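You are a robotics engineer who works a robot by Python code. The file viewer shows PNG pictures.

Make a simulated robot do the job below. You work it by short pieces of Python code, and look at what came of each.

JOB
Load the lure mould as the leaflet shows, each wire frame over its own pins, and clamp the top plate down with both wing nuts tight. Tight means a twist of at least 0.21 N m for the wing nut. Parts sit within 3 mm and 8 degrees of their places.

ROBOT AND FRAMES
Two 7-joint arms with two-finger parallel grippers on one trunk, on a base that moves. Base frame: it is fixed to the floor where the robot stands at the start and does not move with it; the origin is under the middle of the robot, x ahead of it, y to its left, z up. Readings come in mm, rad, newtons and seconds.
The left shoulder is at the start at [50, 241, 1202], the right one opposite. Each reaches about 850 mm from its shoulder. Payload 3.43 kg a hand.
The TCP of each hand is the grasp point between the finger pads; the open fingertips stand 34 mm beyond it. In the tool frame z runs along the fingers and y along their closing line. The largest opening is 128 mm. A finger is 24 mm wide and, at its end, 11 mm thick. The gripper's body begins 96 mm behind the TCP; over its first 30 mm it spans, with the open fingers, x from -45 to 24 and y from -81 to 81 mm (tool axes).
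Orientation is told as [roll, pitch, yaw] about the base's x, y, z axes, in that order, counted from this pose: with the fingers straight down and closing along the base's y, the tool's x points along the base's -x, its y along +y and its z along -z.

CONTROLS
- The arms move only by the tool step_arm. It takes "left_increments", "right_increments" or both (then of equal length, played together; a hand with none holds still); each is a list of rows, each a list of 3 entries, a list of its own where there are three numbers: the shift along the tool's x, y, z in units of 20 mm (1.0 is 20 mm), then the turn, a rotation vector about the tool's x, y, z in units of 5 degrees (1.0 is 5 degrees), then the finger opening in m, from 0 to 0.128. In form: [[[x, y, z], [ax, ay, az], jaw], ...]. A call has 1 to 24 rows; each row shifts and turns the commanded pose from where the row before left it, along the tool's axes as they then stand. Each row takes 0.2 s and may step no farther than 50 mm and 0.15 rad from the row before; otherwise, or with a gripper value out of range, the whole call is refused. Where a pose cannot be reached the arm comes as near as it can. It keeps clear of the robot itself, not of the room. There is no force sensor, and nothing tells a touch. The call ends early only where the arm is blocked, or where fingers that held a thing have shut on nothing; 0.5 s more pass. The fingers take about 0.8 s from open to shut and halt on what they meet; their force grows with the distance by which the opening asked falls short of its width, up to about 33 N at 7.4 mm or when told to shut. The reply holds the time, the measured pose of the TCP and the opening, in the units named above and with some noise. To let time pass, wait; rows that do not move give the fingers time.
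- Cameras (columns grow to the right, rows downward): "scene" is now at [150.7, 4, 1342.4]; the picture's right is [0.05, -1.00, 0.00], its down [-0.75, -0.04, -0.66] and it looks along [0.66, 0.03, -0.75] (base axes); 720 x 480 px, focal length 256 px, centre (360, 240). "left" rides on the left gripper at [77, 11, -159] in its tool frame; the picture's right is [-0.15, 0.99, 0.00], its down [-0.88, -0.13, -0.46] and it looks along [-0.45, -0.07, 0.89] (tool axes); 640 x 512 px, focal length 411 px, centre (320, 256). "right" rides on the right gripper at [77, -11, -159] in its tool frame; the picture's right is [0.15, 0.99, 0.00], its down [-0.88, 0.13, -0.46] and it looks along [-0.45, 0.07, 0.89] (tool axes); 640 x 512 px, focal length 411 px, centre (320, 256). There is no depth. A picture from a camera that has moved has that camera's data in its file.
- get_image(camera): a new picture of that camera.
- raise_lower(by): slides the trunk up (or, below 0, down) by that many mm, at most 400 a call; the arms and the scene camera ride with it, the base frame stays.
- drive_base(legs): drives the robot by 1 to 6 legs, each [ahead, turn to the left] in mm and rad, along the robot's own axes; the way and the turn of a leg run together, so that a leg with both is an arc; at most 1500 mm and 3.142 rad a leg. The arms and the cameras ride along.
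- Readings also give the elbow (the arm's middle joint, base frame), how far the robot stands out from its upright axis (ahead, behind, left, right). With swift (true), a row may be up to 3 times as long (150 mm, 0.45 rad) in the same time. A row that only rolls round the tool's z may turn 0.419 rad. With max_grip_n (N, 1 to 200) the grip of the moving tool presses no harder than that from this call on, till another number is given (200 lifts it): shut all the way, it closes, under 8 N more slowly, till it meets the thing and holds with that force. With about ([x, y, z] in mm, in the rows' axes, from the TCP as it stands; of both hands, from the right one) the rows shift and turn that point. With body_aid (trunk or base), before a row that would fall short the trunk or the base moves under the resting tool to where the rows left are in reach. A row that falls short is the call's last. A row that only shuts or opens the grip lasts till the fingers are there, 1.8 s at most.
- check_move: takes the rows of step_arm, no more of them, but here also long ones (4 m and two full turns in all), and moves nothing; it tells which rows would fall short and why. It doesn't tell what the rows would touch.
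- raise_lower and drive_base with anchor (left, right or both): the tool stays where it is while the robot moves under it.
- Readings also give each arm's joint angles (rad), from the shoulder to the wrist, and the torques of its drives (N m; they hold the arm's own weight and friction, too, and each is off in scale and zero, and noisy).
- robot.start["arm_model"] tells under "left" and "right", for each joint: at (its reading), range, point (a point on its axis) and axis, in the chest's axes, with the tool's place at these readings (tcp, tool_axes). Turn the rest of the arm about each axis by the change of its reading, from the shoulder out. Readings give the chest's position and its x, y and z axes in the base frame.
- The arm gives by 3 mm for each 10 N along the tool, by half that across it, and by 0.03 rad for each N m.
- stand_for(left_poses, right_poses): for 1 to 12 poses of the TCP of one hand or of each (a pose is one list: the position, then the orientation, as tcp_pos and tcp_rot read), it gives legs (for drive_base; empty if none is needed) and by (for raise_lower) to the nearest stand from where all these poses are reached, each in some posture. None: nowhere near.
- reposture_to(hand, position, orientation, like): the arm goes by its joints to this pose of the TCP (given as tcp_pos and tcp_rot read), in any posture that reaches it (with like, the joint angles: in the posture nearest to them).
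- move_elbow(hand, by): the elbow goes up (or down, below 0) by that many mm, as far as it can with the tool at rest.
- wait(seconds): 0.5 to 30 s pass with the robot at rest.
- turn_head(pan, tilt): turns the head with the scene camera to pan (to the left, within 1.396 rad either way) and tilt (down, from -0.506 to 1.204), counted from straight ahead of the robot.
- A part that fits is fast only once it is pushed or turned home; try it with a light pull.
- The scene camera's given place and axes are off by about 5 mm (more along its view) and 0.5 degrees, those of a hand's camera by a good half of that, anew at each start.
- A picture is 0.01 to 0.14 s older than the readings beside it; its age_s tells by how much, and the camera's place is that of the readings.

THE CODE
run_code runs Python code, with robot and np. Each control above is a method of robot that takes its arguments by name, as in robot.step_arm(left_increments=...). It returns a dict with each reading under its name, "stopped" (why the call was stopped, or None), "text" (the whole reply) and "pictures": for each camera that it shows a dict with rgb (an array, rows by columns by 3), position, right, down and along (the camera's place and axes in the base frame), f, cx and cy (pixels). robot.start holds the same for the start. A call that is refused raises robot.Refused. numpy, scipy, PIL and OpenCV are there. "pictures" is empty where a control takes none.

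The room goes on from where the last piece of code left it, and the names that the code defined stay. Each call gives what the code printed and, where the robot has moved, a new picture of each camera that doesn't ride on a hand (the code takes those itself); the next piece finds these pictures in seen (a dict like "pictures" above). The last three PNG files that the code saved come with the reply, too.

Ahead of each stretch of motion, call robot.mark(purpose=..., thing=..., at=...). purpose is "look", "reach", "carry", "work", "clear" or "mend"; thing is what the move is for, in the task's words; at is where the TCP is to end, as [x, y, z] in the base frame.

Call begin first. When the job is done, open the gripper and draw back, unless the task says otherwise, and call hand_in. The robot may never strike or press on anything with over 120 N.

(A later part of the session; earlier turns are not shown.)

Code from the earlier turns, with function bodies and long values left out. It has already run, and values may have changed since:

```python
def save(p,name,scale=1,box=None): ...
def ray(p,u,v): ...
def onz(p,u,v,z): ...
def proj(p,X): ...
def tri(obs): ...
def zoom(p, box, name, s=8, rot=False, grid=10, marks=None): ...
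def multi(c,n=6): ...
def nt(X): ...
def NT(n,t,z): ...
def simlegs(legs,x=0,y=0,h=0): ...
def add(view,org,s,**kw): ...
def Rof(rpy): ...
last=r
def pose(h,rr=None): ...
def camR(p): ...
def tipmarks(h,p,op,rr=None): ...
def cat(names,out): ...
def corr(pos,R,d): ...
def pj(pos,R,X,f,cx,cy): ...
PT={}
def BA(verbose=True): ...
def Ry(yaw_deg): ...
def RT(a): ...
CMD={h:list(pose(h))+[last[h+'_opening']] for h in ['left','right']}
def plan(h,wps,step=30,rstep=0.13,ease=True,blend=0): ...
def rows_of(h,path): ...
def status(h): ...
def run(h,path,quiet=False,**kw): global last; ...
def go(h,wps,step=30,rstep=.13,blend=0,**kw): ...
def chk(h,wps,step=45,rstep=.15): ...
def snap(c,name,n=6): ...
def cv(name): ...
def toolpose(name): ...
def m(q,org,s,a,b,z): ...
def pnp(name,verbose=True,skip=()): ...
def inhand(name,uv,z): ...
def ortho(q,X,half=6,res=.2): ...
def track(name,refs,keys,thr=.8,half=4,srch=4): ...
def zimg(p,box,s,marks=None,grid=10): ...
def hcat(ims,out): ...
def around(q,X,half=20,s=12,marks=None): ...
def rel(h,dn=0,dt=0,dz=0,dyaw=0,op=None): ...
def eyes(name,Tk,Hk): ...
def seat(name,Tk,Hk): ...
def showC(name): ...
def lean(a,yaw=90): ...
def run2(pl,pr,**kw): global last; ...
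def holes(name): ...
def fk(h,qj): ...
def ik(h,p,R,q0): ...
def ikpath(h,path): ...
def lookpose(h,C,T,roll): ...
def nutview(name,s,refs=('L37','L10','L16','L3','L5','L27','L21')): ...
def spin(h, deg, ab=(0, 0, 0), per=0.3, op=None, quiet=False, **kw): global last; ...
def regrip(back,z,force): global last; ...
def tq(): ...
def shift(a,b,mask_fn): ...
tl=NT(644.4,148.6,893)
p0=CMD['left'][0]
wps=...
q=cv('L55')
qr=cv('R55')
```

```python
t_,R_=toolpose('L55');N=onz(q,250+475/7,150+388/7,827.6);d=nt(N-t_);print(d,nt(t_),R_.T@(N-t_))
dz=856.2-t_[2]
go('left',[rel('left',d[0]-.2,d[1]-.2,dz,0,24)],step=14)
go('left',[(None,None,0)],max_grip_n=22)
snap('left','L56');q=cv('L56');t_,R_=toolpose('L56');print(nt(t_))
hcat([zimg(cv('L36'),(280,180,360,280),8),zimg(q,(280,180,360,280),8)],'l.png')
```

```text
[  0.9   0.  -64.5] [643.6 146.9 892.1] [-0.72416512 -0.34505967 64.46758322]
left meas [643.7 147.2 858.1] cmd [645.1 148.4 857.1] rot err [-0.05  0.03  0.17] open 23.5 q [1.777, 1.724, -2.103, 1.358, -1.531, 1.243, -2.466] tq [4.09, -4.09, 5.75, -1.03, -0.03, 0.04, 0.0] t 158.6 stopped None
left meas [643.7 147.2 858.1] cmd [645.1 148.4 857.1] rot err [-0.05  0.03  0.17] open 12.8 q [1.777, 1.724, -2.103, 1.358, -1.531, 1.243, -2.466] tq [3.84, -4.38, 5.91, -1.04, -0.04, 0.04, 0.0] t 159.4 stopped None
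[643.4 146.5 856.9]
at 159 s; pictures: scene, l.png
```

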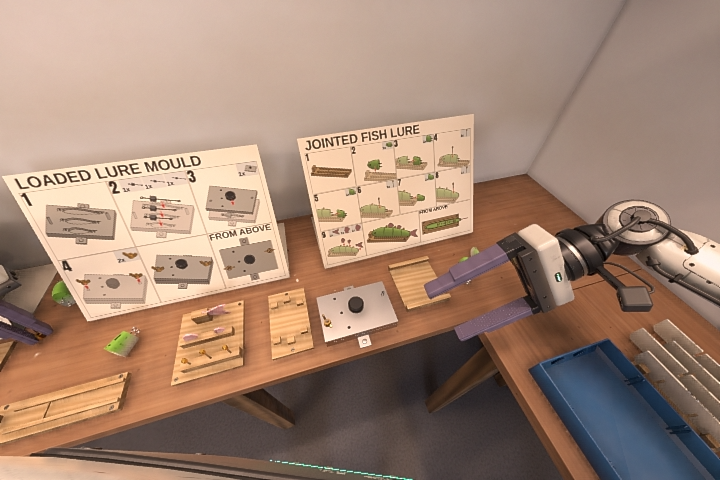

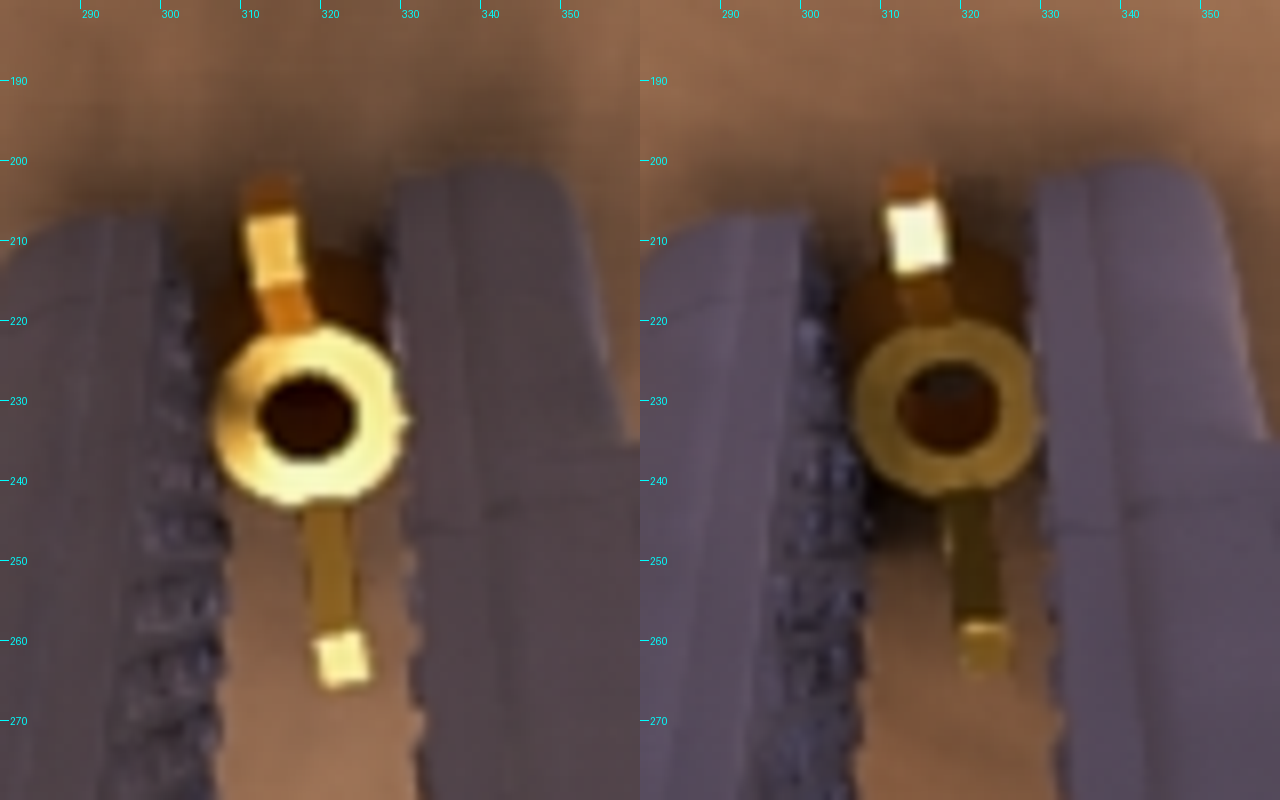

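```python
NB=np.array([-1.0,-.3,38.6]);NTp=np.array([-1.0,-.1,29.2])
p0=CMD['left'][0]
def mk(a):
    tgt=PT['s2']+[0,0,4]-RT(a)@NB+NT(0.2,1.2,0)
    return tgt,[(p0+[0,0,25],RT(38),None),(NT(610,135,945),RT(52),None),(NT(555,40,972),RT(85),None),(NT(526,-490,965),RT(a-18),None),(tgt+[0,0,28],RT(a),None),(tgt,RT(a),None)]
tgt,wps=mk(240);qq=ikpath('left',plan('left',wps));a2=240+np.degrees(2.83-qq[6]);print(qq,a2)
tgt,wps=mk(a2)
robot.mark(purpose="carry",thing="second wing nut",at=(tgt-[0,0,13]).tolist())
path=plan('left',wps,step=32,rstep=.149,blend=.8);print(len(path))
run('left',path)
nutview('L57','s2')
```

```text
[ 1.62  0.15 -1.83  1.55 -1.52  1.32  2.82] 240.57295779513083
28
left meas [ 526.7 -545.7  905.8] cmd [ 527.1 -542.5  902.4] rot err [0.24 0.08 0.07] open 12.8 q [1.665, 0.126, -1.888, 1.536, -1.461, 1.274, 2.822] tq [14.44, -0.74, 6.06, -1.13, -0.1, -0.04, -0.03] t 165.9 stopped None
L57 dv [0.4  0.58 0.2 ] res {'cr1': [0.3, -0.3], 'rNR': [-0.8, 0.2], 'tNr': [0.2, -0.0], 'tNl': [0.5, -0.4], 'tFr': [-0.3, -0.9], 'tFl': [0.3, 1.4]}
 tool [ 526.9 -545.8  904.1] rot vs cmd [0.2  0.15 0.11]
nut base (if unmoved in hand) [ 526.1 -546.4  865.5] need [ 0.   2.  -5.7]
Rx dv [-1.22  1.19 -0.61] res {'dot1': [-0.5, 0.2], 'rNR': [0.4, -0.3], 'tNr': [0.2, 0.1], 'tNl': [-0.1, 0.3]}
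 tool [ 407.8 -625.3  977. ] rot vs cmd [ 0.07 -0.25 -0.28]
at 166 s; pictures: scene, l.png
```

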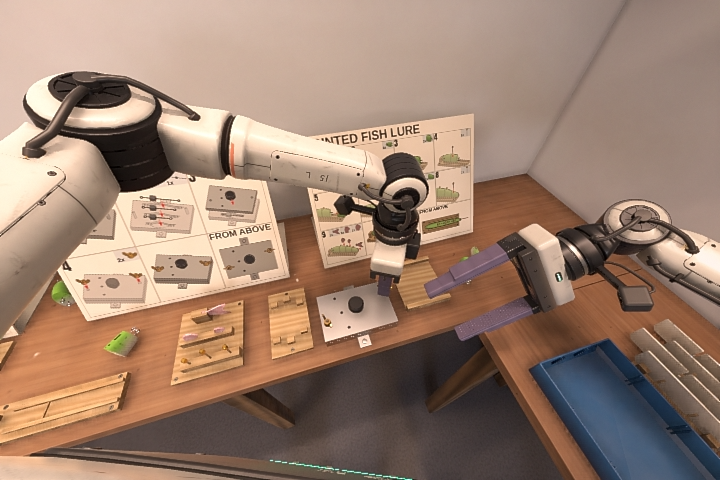

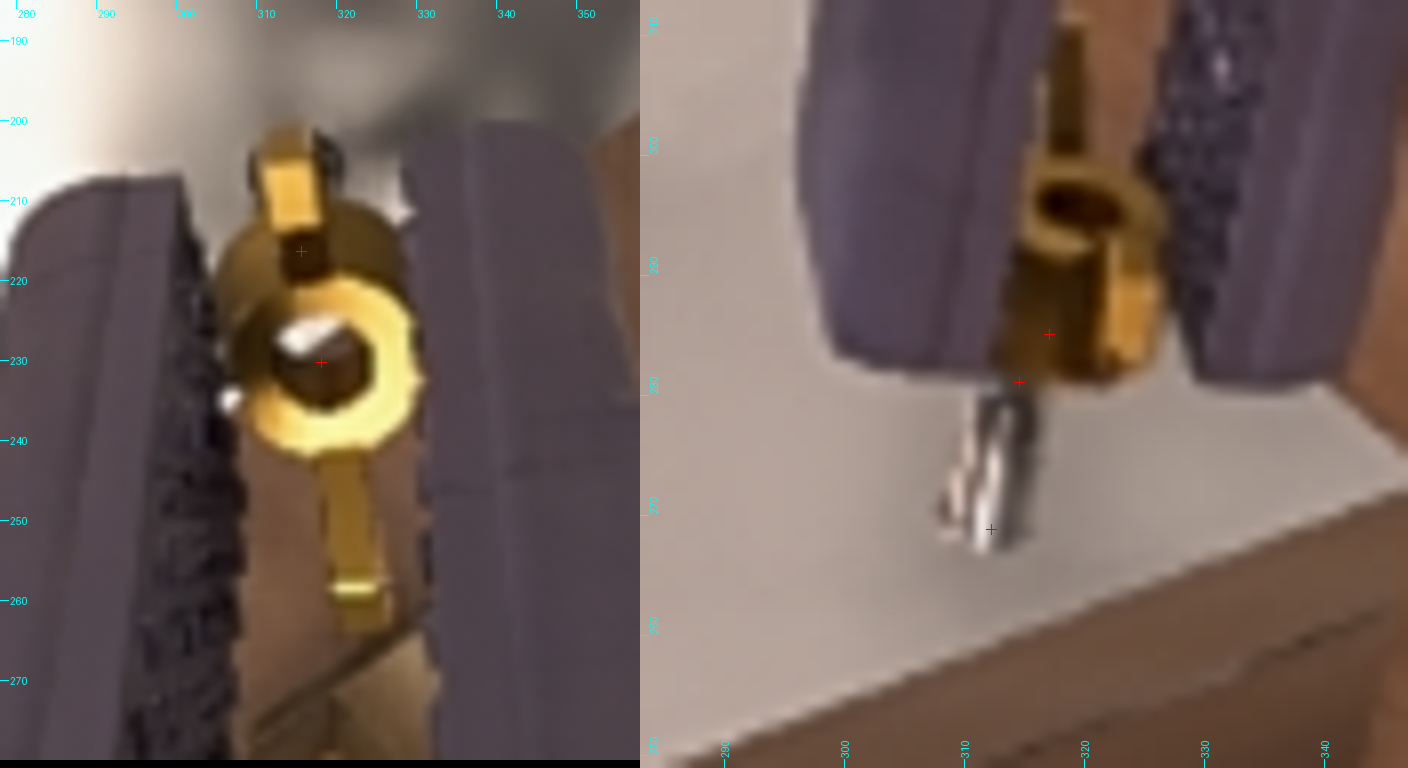

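```python
go('left',[rel('left',0,1.6,-4)],step=3)
nutview('L58','s2')
```

```text
left meas [ 525.9 -542.3  899.4] cmd [ 527.1 -540.9  898.4] rot err [0.24 0.08 0.07] open 12.8 q [1.658, 0.134, -1.895, 1.546, -1.471, 1.265, 2.824] tq [14.47, -0.74, 6.07, -1.2, -0.05, 0.01, 0.01] t 166.6 stopped None
L58 dv [-0.49 -0.08  0.75] res {'cr1': [0.2, -0.1], 'rNR': [-0.7, 0.4], 'tNr': [0.4, -0.2], 'tNl': [0.3, -0.3], 'tFr': [-0.7, -1.0], 'tFl': [0.5, 1.1]}
 tool [ 527.3 -542.5  899. ] rot vs cmd [0.3  0.15 0.09]
nut base (if unmoved in hand) [ 526.5 -543.   860.4] need [-0.4 -1.5 -0.6]
Rx dv [-1.24  1.22 -0.56] res {'dot1': [-0.5, 0.1], 'rNR': [0.3, -0.3], 'tNr': [0.1, 0.1], 'tNl': [-0.0, 0.3]}
 tool [ 407.8 -625.5  976.7] rot vs cmd [ 0.06 -0.24 -0.3 ]
at 167 s; pictures: scene, l.png
```

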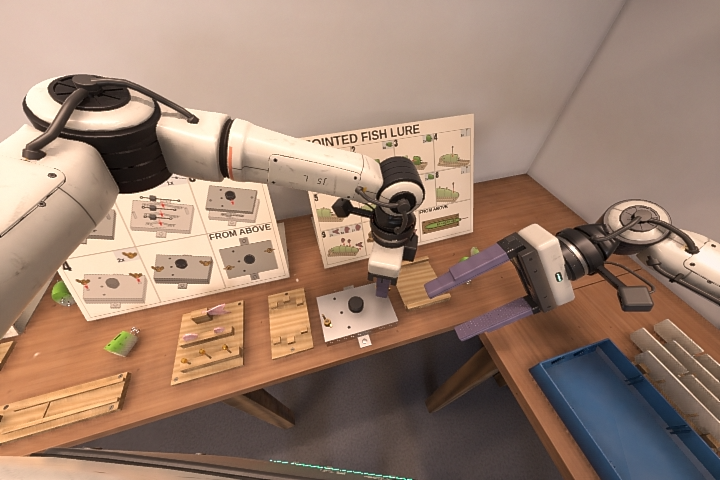

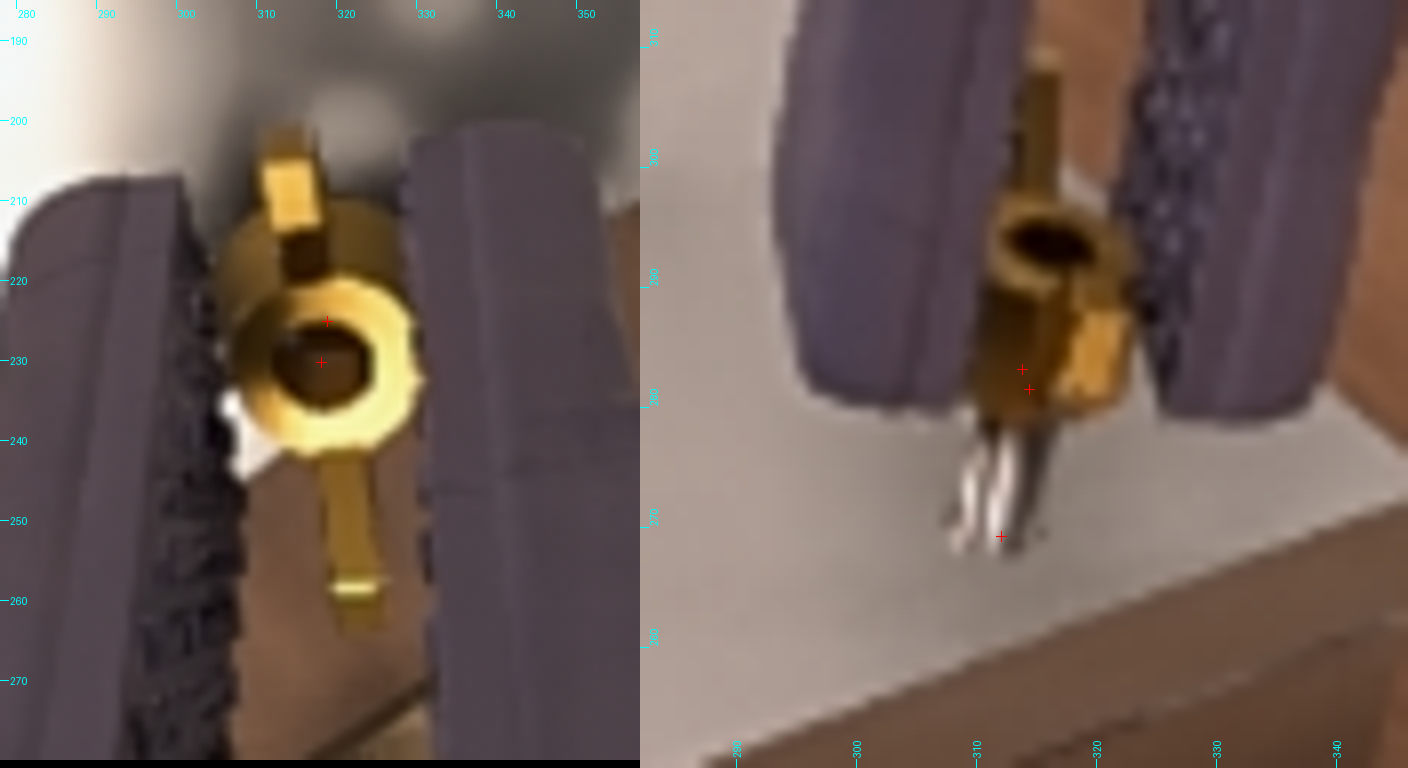

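```python
a_=rel('left',-.3,-1.2,0);b_=rel('left',-.3,-1.2,-4.5)
run('left',[(a_[0],a_[1],0),(a_[0]-[0,0,.5],a_[1],0),(a_[0]-[0,0,2],a_[1],0),(a_[0]-[0,0,3.5],a_[1],0),(b_[0],a_[1],0)])
nutview('L59','s2')
```

```text
left meas [ 526.9 -543.7  895.8] cmd [ 526.8 -542.1  893.9] rot err [0.24 0.08 0.07] open 12.8 q [1.649, 0.127, -1.901, 1.538, -1.477, 1.258, 2.824] tq [13.78, -1.54, 5.83, -1.48, -0.21, -0.01, 0.03] t 167.8 stopped None
L59 dv [0.53 1.14 0.39] res {'cr1': [0.3, -0.3], 'rNR': [-1.0, 0.3], 'tNr': [0.6, -0.4], 'tNl': [0.3, -0.4], 'tFr': [-0.6, -0.5], 'tFl': [0.6, 1.2]}
 tool [ 526.9 -543.7  894.5] rot vs cmd [0.18 0.18 0.09]
nut base (if unmoved in hand) [ 526.1 -544.3  855.9] need [ 0.  -0.1  3.9]
Rx dv [-1.2   1.2  -0.54] res {'dot1': [-0.5, 0.2], 'rNR': [0.3, -0.3], 'tNr': [0.1, 0.1], 'tNl': [-0.0, 0.2]}
 tool [ 407.8 -625.5  976.7] rot vs cmd [ 0.07 -0.24 -0.29]
at 168 s; pictures: scene, l.png
```

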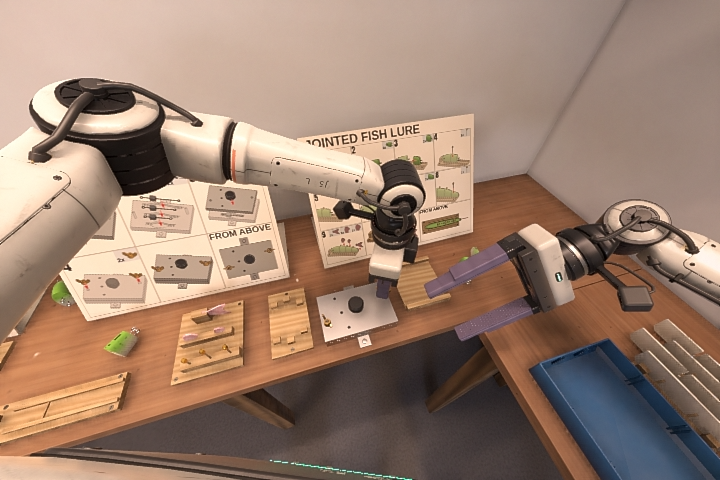

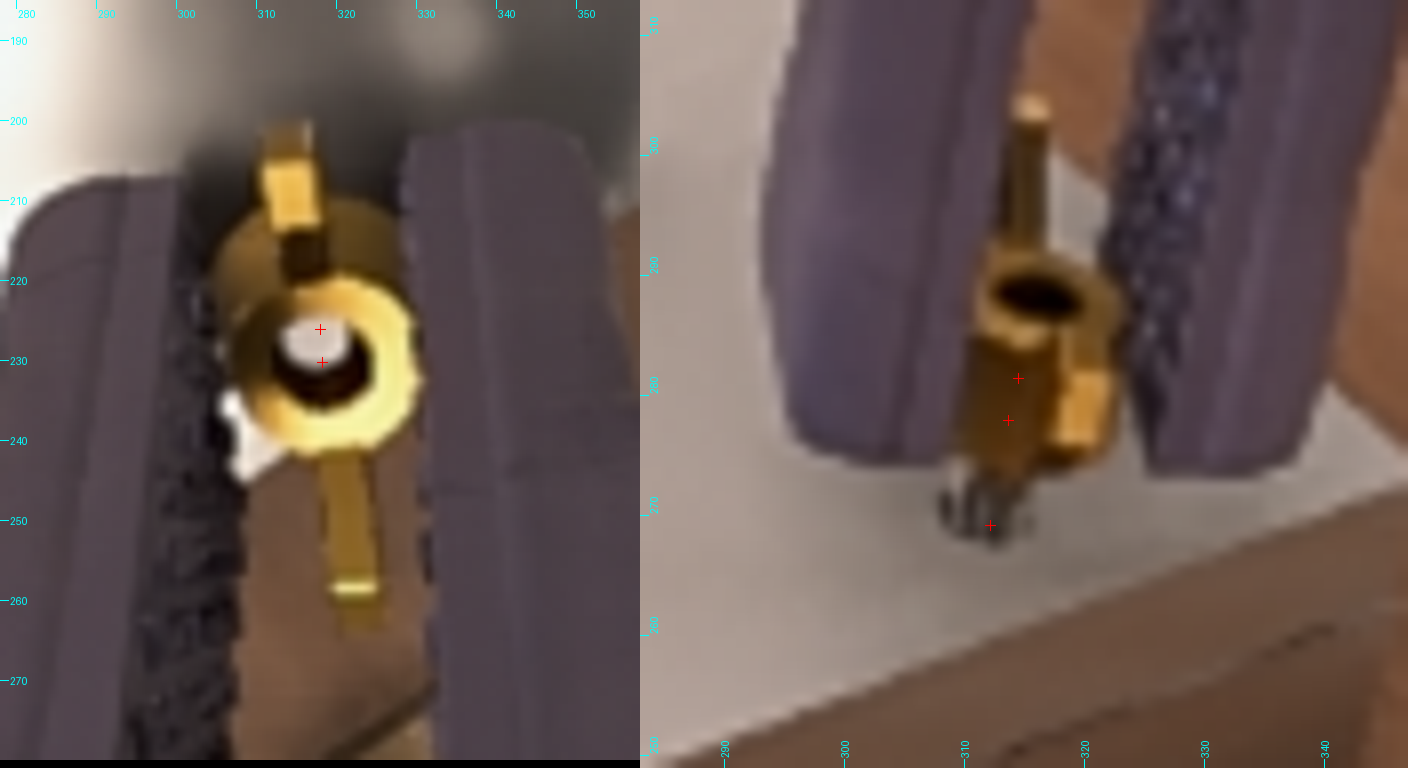

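```python
go('left',[rel('left',0,0,-7.6)],step=2.5)
nutview('L60','s2')
robot.mark(purpose="work",thing="second wing nut",at=CMD['left'][0].tolist())
AB=(-.8,-.2,0)
spin('left',324,AB,per=.33)
nutview('L61','s2')
```

```text
left meas [ 525.8 -543.5  890. ] cmd [ 526.8 -542.1  886.3] rot err [0.24 0.08 0.01] open 12.7 q [1.639, 0.124, -1.906, 1.532, -1.485, 1.251, 2.824] tq [12.39, -1.85, 4.7, -1.02, -0.33, -0.22, 0.06] t 169.1 stopped None
L60 dv [ 0.04 -0.06  0.74] res {'cr1': [0.2, -0.2], 'tNr': [0.2, 0.1], 'tNl': [-0.2, -0.0], 'tFr': [-0.7, -1.0], 'tFl': [0.5, 1.1]}
 tool [ 526.3 -543.8  888.2] rot vs cmd [0.17 0.15 0.03]
nut base (if unmoved in hand) [ 525.5 -544.3  849.6] need [ 0.7 -0.1 10.2]
Rx dv [-1.2   1.22 -0.55] res {'dot1': [-0.5, 0.1], 'rNR': [0.4, -0.3], 'tNr': [0.1, 0.1], 'tNl': [-0.1, 0.3]}
 tool [ 407.6 -625.3  976.8] rot vs cmd [ 0.06 -0.28 -0.3 ]
left meas [ 524.1 -543.4  889.4] cmd [ 526.3 -541.9  886.3] rot err [-0.26 -0.01  0.05] open 12.2 q [1.571, 0.15, -1.829, 1.541, -1.564, 1.309, -2.82] tq [12.52, -0.66, 4.8, -0.64, -0.14, 0.53, -0.04] t 173.3 stopped None
L61 dv [-1.22 -0.05  0.17] res {'cr1': [-0.0, -0.5], 'cr2': [0.1, -0.2], 'tNr': [-0.3, 0.1], 'tNl': [0.3, 0.4], 'tFr': [-0.1, -1.3], 'tFl': [-1.1, 1.2], 'dot4': [0.9, 0.1]}
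 tool [ 525.8 -543.4  888.4] rot vs cmd [-0.15  0.07  0.17]
nut base (if unmoved in hand) [ 525.6 -544.5  849.8] need [ 0.5  0.1 10. ]
Rx dv [-1.18  1.22 -0.5 ] res {'dot1': [-0.4, 0.1], 'rNR': [0.3, -0.3], 'tNr': [0.1, 0.1], 'tNl': [-0.0, 0.2]}
 tool [ 407.7 -625.6  976.7] rot vs cmd [ 0.07 -0.26 -0.3 ]
at 173 s; pictures: scene, l.png
```

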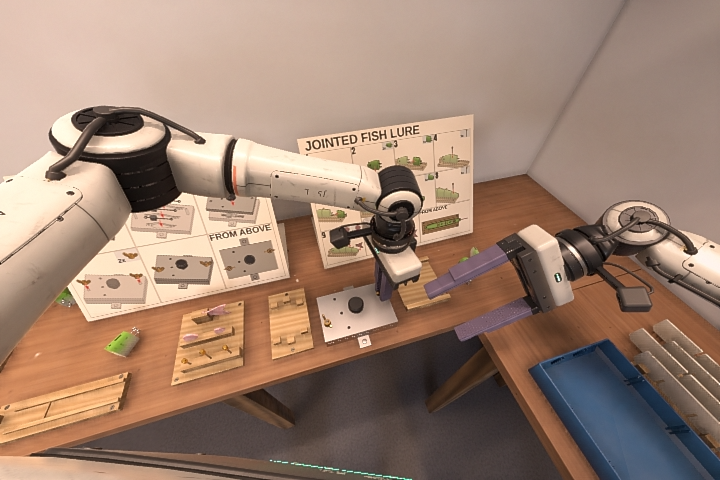

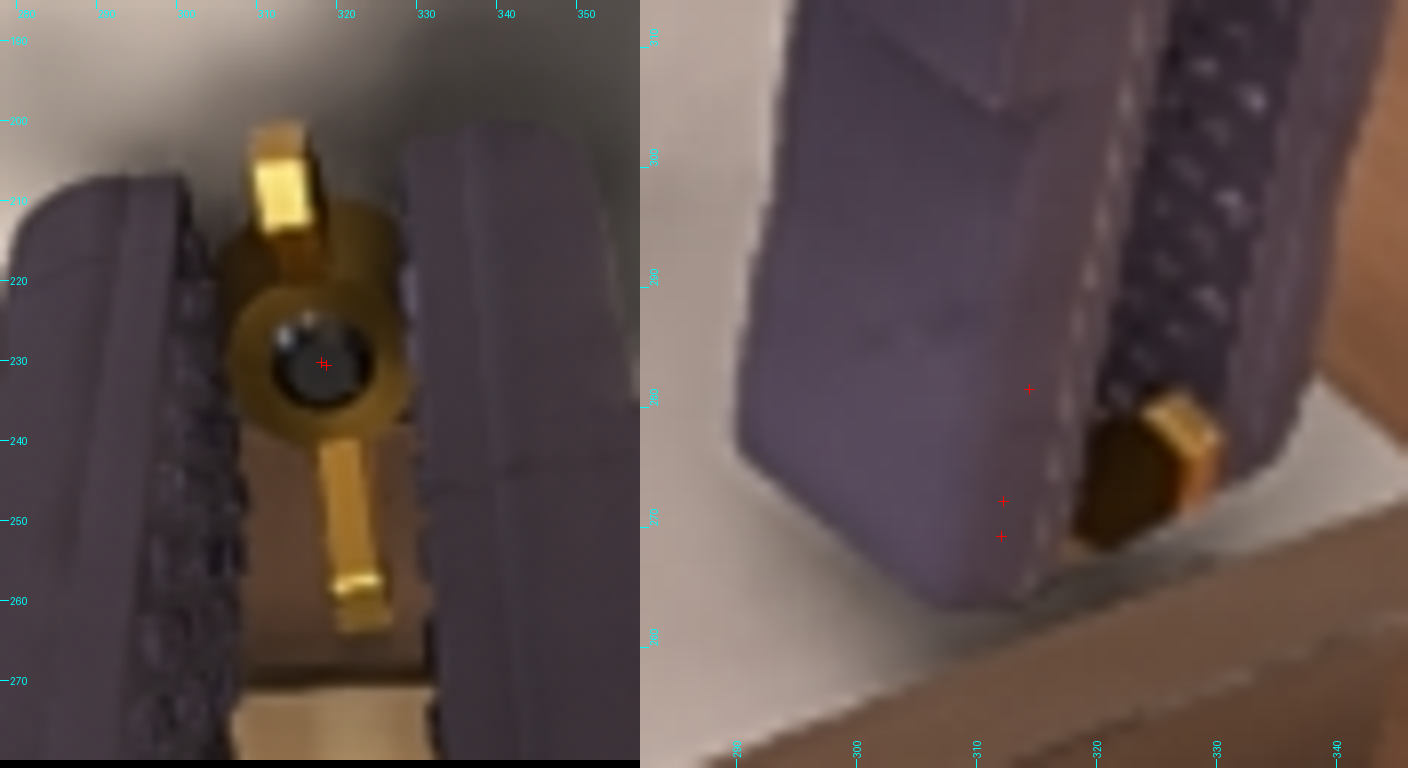

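```python
AX=CMD['left'][0]+CMD['left'][1]@np.array(AB)+NT(.2,-.3,0);print(nt(AX))
regrip(271,886.3,12)
assert 29<last['left_opening']<34
spin('left',271,per=.38)
assert tq()>-.12 and 29<last['left_opening']<34
regrip(270,885.2,12)
assert last['left_opening']<15
spin('left',270,per=.38)
NB=np.array([0,0,38.06]);NTp=np.array([0,0,28.06])
nutview('L62','s2')
```

```text
[ 526.4 -543.   886.3]
left meas [ 526.3 -543.3  888.1] cmd [ 526.4 -543.   886.3] rot err [-0.01  0.13  0.01] open 31.3 q [1.613, 0.134, -1.885, 1.532, -1.513, 1.264, 1.902] tq [14.16, -0.96, 6.16, -0.88, -0.06, -0.06, 0.0] t 178.6 stopped None
left meas [ 526.3 -543.1  886.5] cmd [ 526.4 -543.   886.3] rot err [ 0.21 -0.02 -0.18] open 31.3 q [1.571, 0.145, -1.834, 1.534, -1.56, 1.309, -2.827] tq [14.62, -1.81, 5.75, -0.64, -0.22, 0.11, -0.05] t 181.9 stopped None
left meas [ 525.5 -542.3  886.6] cmd [ 526.4 -543.   885.2] rot err [0.02 0.08 0.09] open 13.8 q [1.587, 0.134, -1.869, 1.529, -1.541, 1.278, 1.888] tq [14.03, -1.72, 6.14, -0.95, -0.11, -0.01, 0.0] t 188.5 stopped None
left meas [ 525.  -544.3  886.9] cmd [ 526.4 -543.   885.2] rot err [-0.06  0.36 -0.41] open 12.8 q [1.574, 0.141, -1.843, 1.527, -1.55, 1.3, -2.836] tq [14.27, -1.25, 6.25, -1.81, -0.69, 0.06, -0.04] t 191.7 stopped None
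L62 dv [-1.25  0.34  0.35] res {'cr1': [0.1, -0.4], 'cr2': [0.1, -0.6], 'tNr': [-0.2, 0.1], 'tNl': [0.3, 0.1], 'tFr': [-0.2, -1.0], 'tFl': [-1.0, 1.5], 'dot4': [0.8, 0.3]}
 tool [ 525.9 -543.8  885.9] rot vs cmd [ 0.01  0.31 -0.35]
nut base (if unmoved in hand) [ 525.7 -543.7  847.8] need [ 0.4 -0.7 11.9]
Rx dv [-1.25  1.2  -0.62] res {'dot1': [-0.5, 0.1], 'rNR': [0.4, -0.3], 'tNr': [0.1, 0.1], 'tNl': [-0.1, 0.3]}
 tool [ 407.6 -625.4  976.8] rot vs cmd [ 0.08 -0.26 -0.3 ]
at 192 s; pictures: scene, l.png
```

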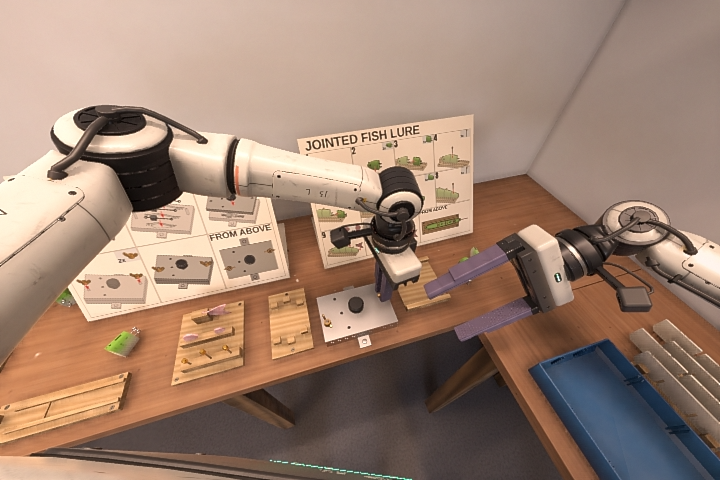

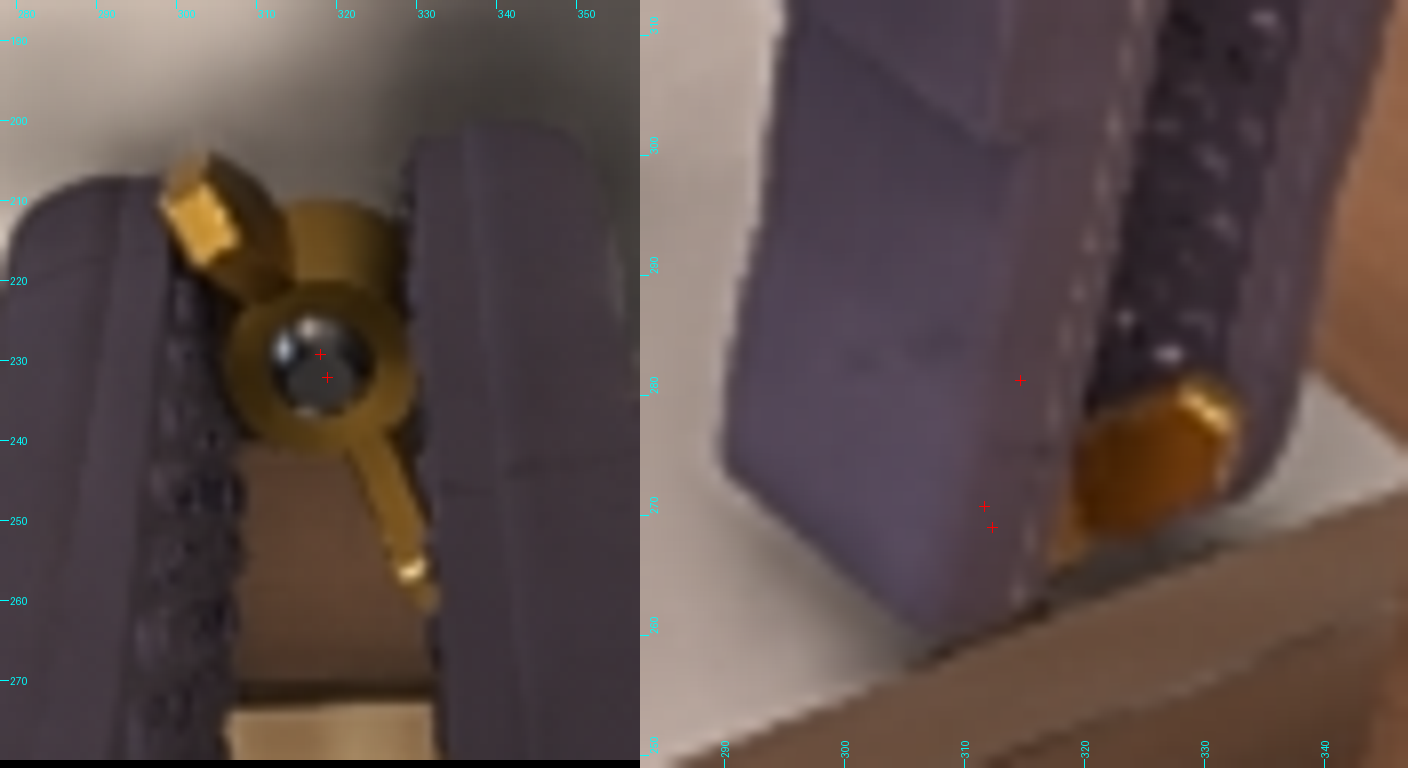

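```python
regrip(291,885.0,12)
assert 29<last['left_opening']<34
spin('left',291,per=.38)
assert tq()>-.12 and 29<last['left_opening']<34
regrip(253,884.0,12)
assert last['left_opening']<15
spin('left',253,per=.36)
nutview('L63','s2')
```

```text
left meas [ 524.9 -543.5  886.2] cmd [ 526.4 -543.   885. ] rot err [-0.02  0.24  0.12] open 31.1 q [1.597, 0.134, -1.878, 1.527, -1.527, 1.271, 2.251] tq [14.24, -1.58, 6.33, -1.06, -0.04, -0.18, -0.04] t 197.3 stopped None
left meas [ 524.6 -543.4  885.7] cmd [ 526.4 -543.   885. ] rot err [ 0.    0.   -0.18] open 31.1 q [1.567, 0.145, -1.838, 1.534, -1.566, 1.302, -2.826] tq [15.07, -1.43, 6.86, -1.26, -0.18, 0.11, 0.02] t 201.2 stopped None
left meas [ 525.9 -543.6  884.6] cmd [ 526.4 -543.   884. ] rot err [-0.18  0.02 -0.1 ] open 13.1 q [1.588, 0.14, -1.866, 1.536, -1.541, 1.274, 1.59] tq [13.94, -1.12, 6.09, -0.95, -0.05, 0.02, -0.01] t 208.6 stopped None
left meas [ 525.7 -543.8  884.7] cmd [ 526.4 -543.   884. ] rot err [-0.13  0.12 -0.24] open 13.1 q [1.562, 0.141, -1.84, 1.527, -1.566, 1.302, -2.831] tq [14.05, -1.09, 6.53, -0.95, -0.14, -0.07, -0.04] t 211.8 stopped None
L63 dv [-0.85  0.58 -0.19] res {'cr1': [0.1, -0.6], 'tNr': [-0.2, 0.2], 'tNl': [0.1, -0.1], 'tFr': [-0.0, -1.1], 'tFl': [-1.2, 1.5], 'dot4': [1.0, 0.1]}
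 tool [ 525.9 -544.   883.9] rot vs cmd [-0.05  0.16 -0.23]
nut base (if unmoved in hand) [ 525.8 -544.   845.9] need [ 0.3 -0.4 13.9]
Rx dv [-1.21  1.17 -0.62] res {'dot1': [-0.5, 0.1], 'rNR': [0.3, -0.3], 'tNr': [0.1, 0.2], 'tNl': [-0.0, 0.2]}
 tool [ 407.8 -625.4  976.5] rot vs cmd [ 0.06 -0.22 -0.3 ]
at 212 s; pictures: scene, l.png
```

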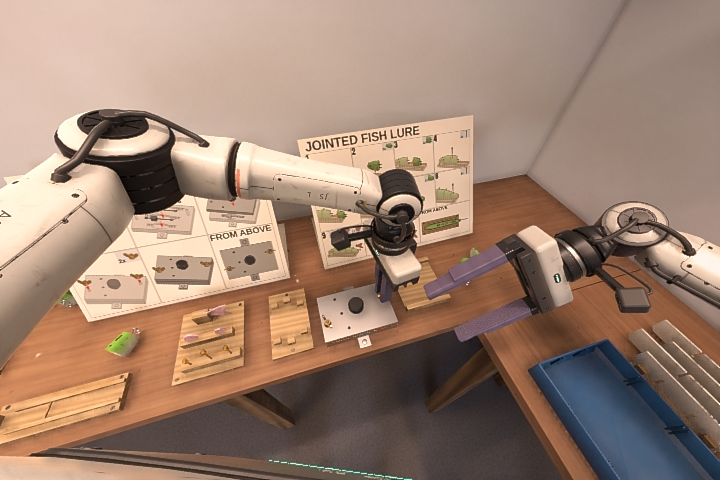

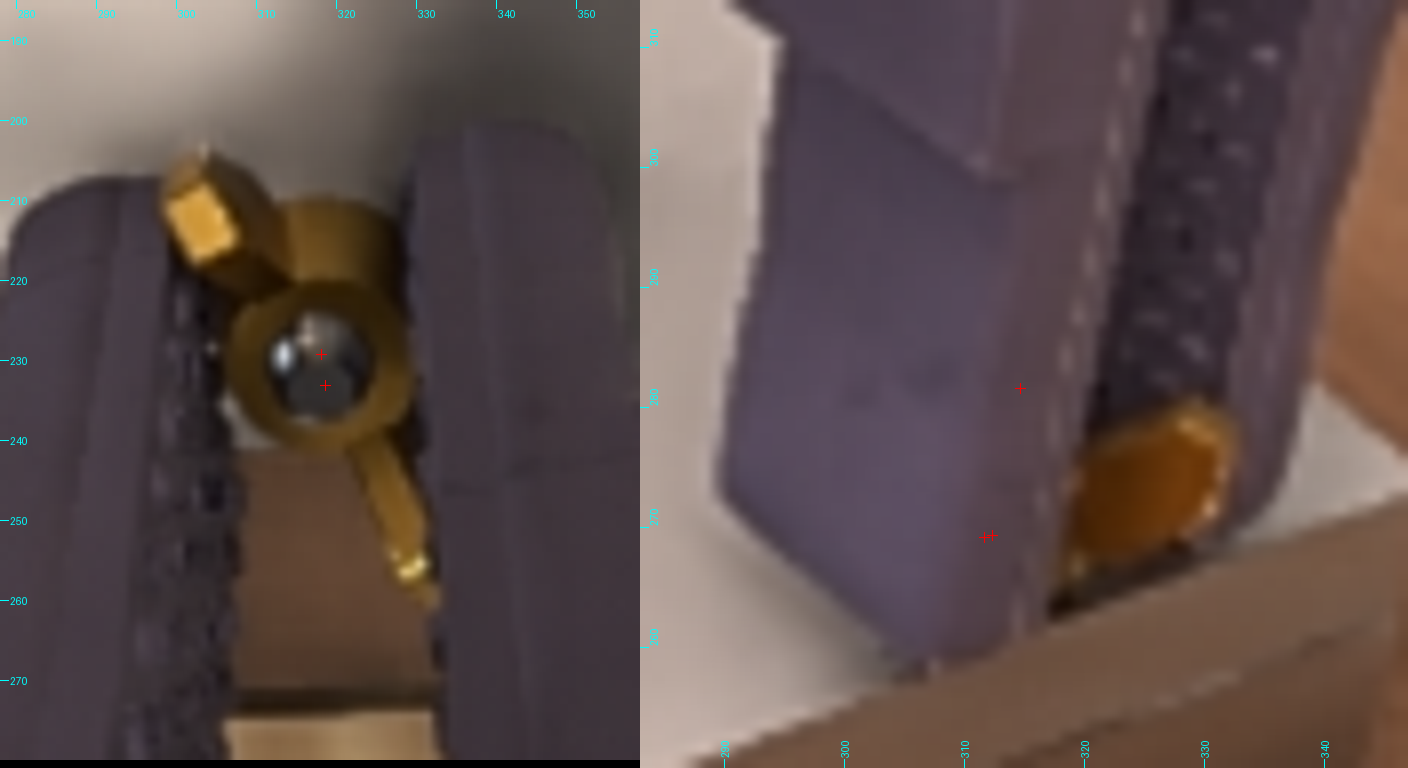

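```python
regrip(181,883.7,18)
turned=0;a=55
while turned<175:
    spin('left',a,per=.25 if a>20 else .09);turned+=a
    if tq()<-.36 or last['left_opening']>14.5: break
    a=25 if tq()>-.1 else (15 if tq()>-.24 else 9)
    a=min(a,181-turned)
print(turned)
nutview('L64','s2')
```

```text
left meas [ 524.9 -543.6  883.9] cmd [ 526.4 -543.   883.7] rot err [0.07 0.11 0.39] open 12.8 q [1.58, 0.138, -1.852, 1.531, -1.55, 1.293, 0.34] tq [13.56, -1.86, 5.86, 0.28, 0.57, -0.13, 0.03] t 216.8 stopped None
left meas [ 524.8 -543.5  883.8] cmd [ 526.4 -543.   883.7] rot err [ 0.03 -0.08 -0.02] open 12.8 q [1.571, 0.143, -1.841, 1.536, -1.564, 1.302, -0.621] tq [13.3, -1.68, 6.04, -0.76, 0.01, 0.1, -0.11] t 218.2 stopped None
left meas [ 524.8 -543.5  883.8] cmd [ 526.4 -543.   883.7] rot err [ 0.09 -0.07  0.6 ] open 12.9 q [1.569, 0.143, -1.838, 1.536, -1.567, 1.304, -0.871] tq [13.48, -1.47, 6.2, -0.68, -0.09, 0.08, -0.22] t 219.2 stopped None
left meas [ 524.9 -543.5  883.9] cmd [ 526.4 -543.   883.7] rot err [ 0.11 -0.06  0.48] open 12.9 q [1.578, 0.138, -1.85, 1.532, -1.555, 1.295, -1.138] tq [15.31, -2.49, 7.54, -0.72, -0.22, -0.64, -0.43] t 220.3 stopped None
85
L64 dv [-0.14  0.01  1.  ] res {'cr2': [0.1, 0.2], 'dot1': [-0.0, -0.1], 'rFR': [0.2, 0.2], 'tabN': [0.0, 0.5], 'tNr': [-0.4, 0.3], 'tNl': [0.2, -0.2], 'tFr': [0.4, -0.7], 'tFl': [0.0, -0.7], 'dot4': [-0.5, 0.6]}
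 tool [ 525.3 -544.5  883.3] rot vs cmd [ 0.13 -0.01  0.47]
nut base (if unmoved in hand) [ 525.4 -544.4  845.3] need [ 0.8 -0.  14.5]
Rx dv [-1.18  1.22 -0.56] res {'dot1': [-0.5, 0.1], 'rNR': [0.3, -0.3], 'tNr': [0.1, 0.2], 'tNl': [-0.1, 0.2]}
 tool [ 408.  -625.3  977. ] rot vs cmd [ 0.06 -0.25 -0.29]
at 220 s; pictures: scene, l.png
```

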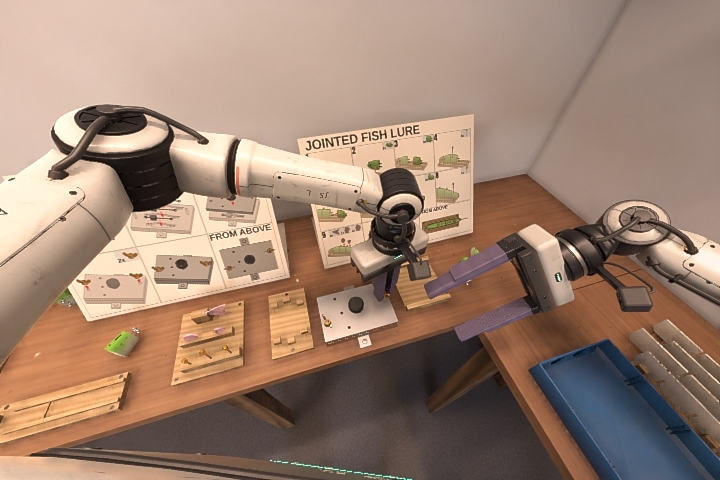

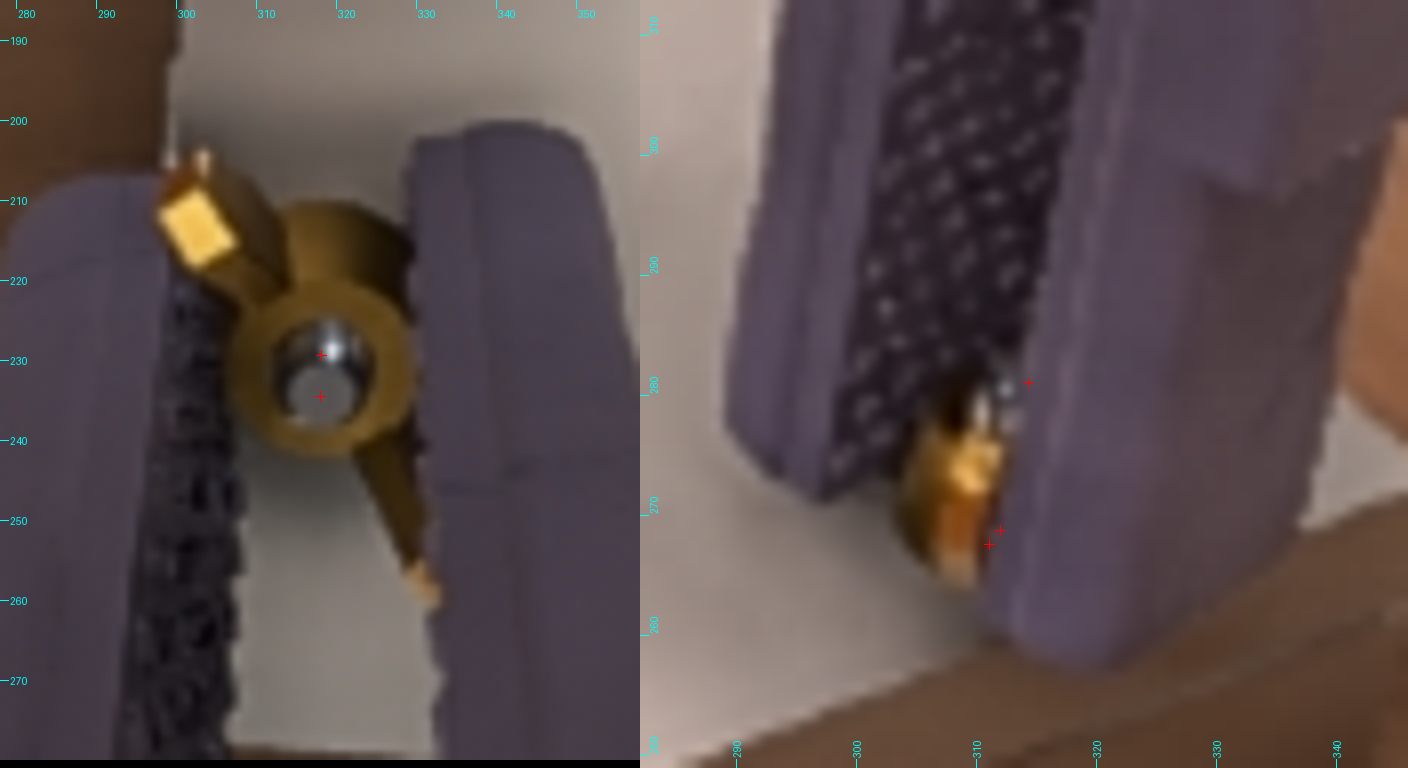

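```python
p0=CMD['left'][0];end=NT(495,-440,1030)
robot.mark(purpose="clear",thing="second wing nut",at=end.tolist())
go('left',[(None,None,36)],quiet=True)
go('left',[(p0+[0,0,55],None,40),(end,None,100)],step=24,blend=.8)
snap('left','L65');snap('right','R65');snap('scene','S65')
zimg(cv('R65'),(195,160,375,365),6,grid=0).rotate(90,expand=True).save('r.png')
hcat([around(cv('R55'),PT['s1'],25,12).rotate(90),around(cv('R65'),PT['s1'],25,12).rotate(90)],'s.png')
zimg(cv('L65'),(60,40,500,360),3,grid=0).rotate(180).save('l.png')
```

```text
left meas [ 494.3 -440.2 1030.1] cmd [ 495. -440. 1030.] rot err [ 0.02 -0.13 -0.15] open 100.2 q [1.862, 0.48, -1.676, 2.004, -1.325, 1.494, -1.038] tq [11.81, -1.99, 5.74, -2.43, 0.04, 0.09, -0.05] t 223.7 stopped None
at 224 s; pictures: scene, r.png, s.png, l.png
```

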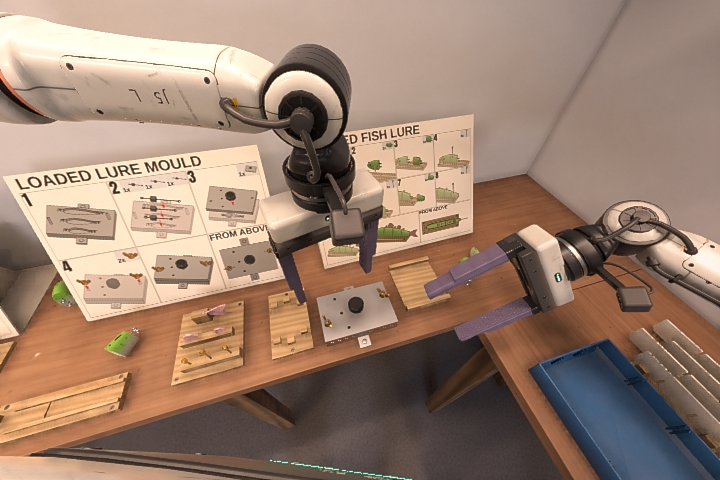

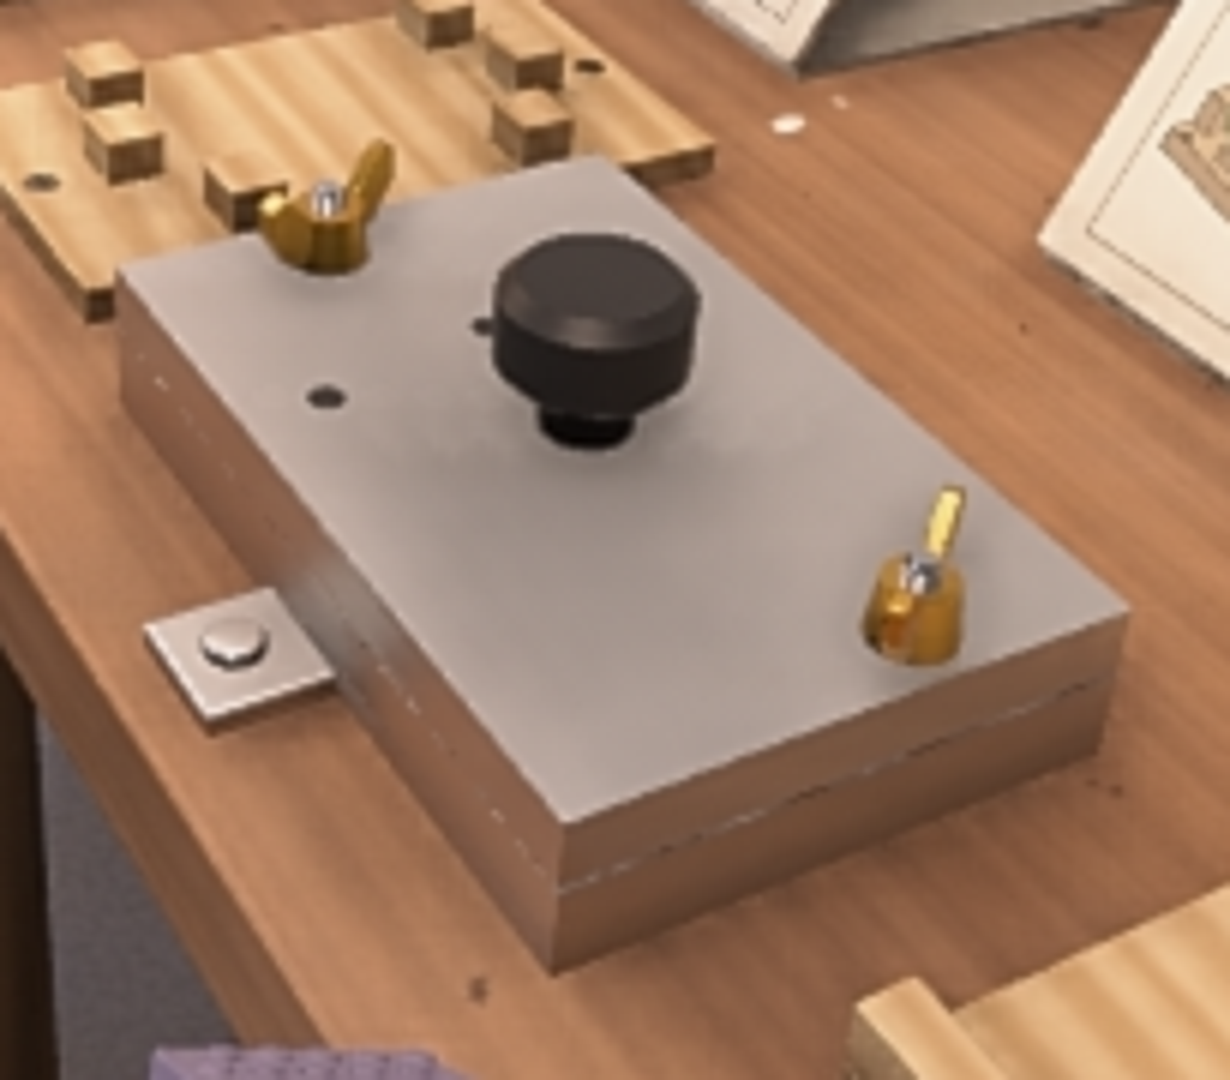

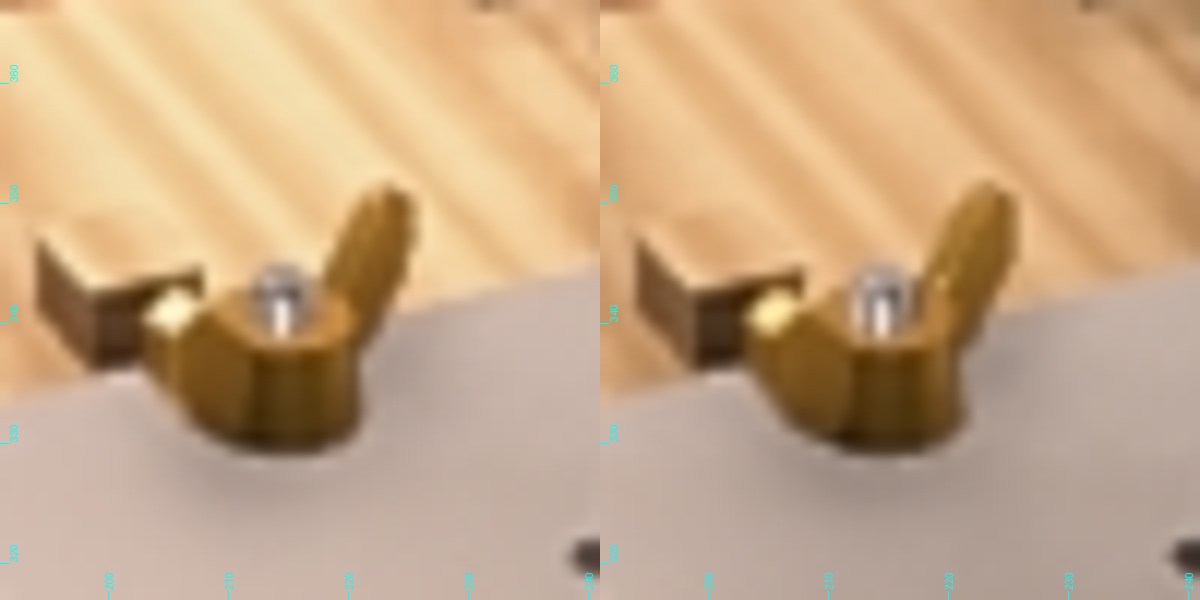

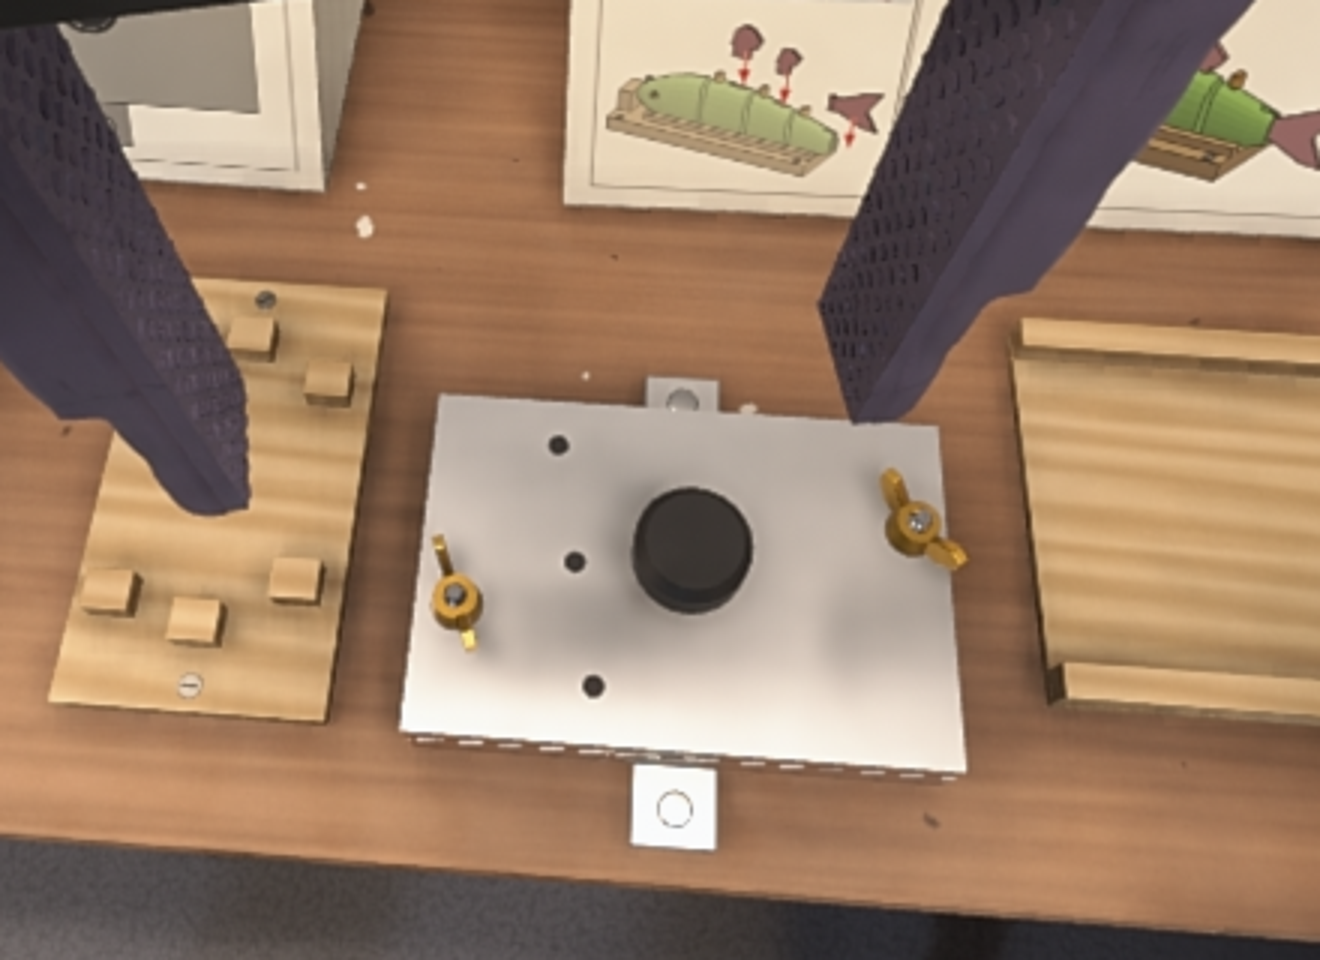

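Request:
hand_in()

```text
Handed in.
```

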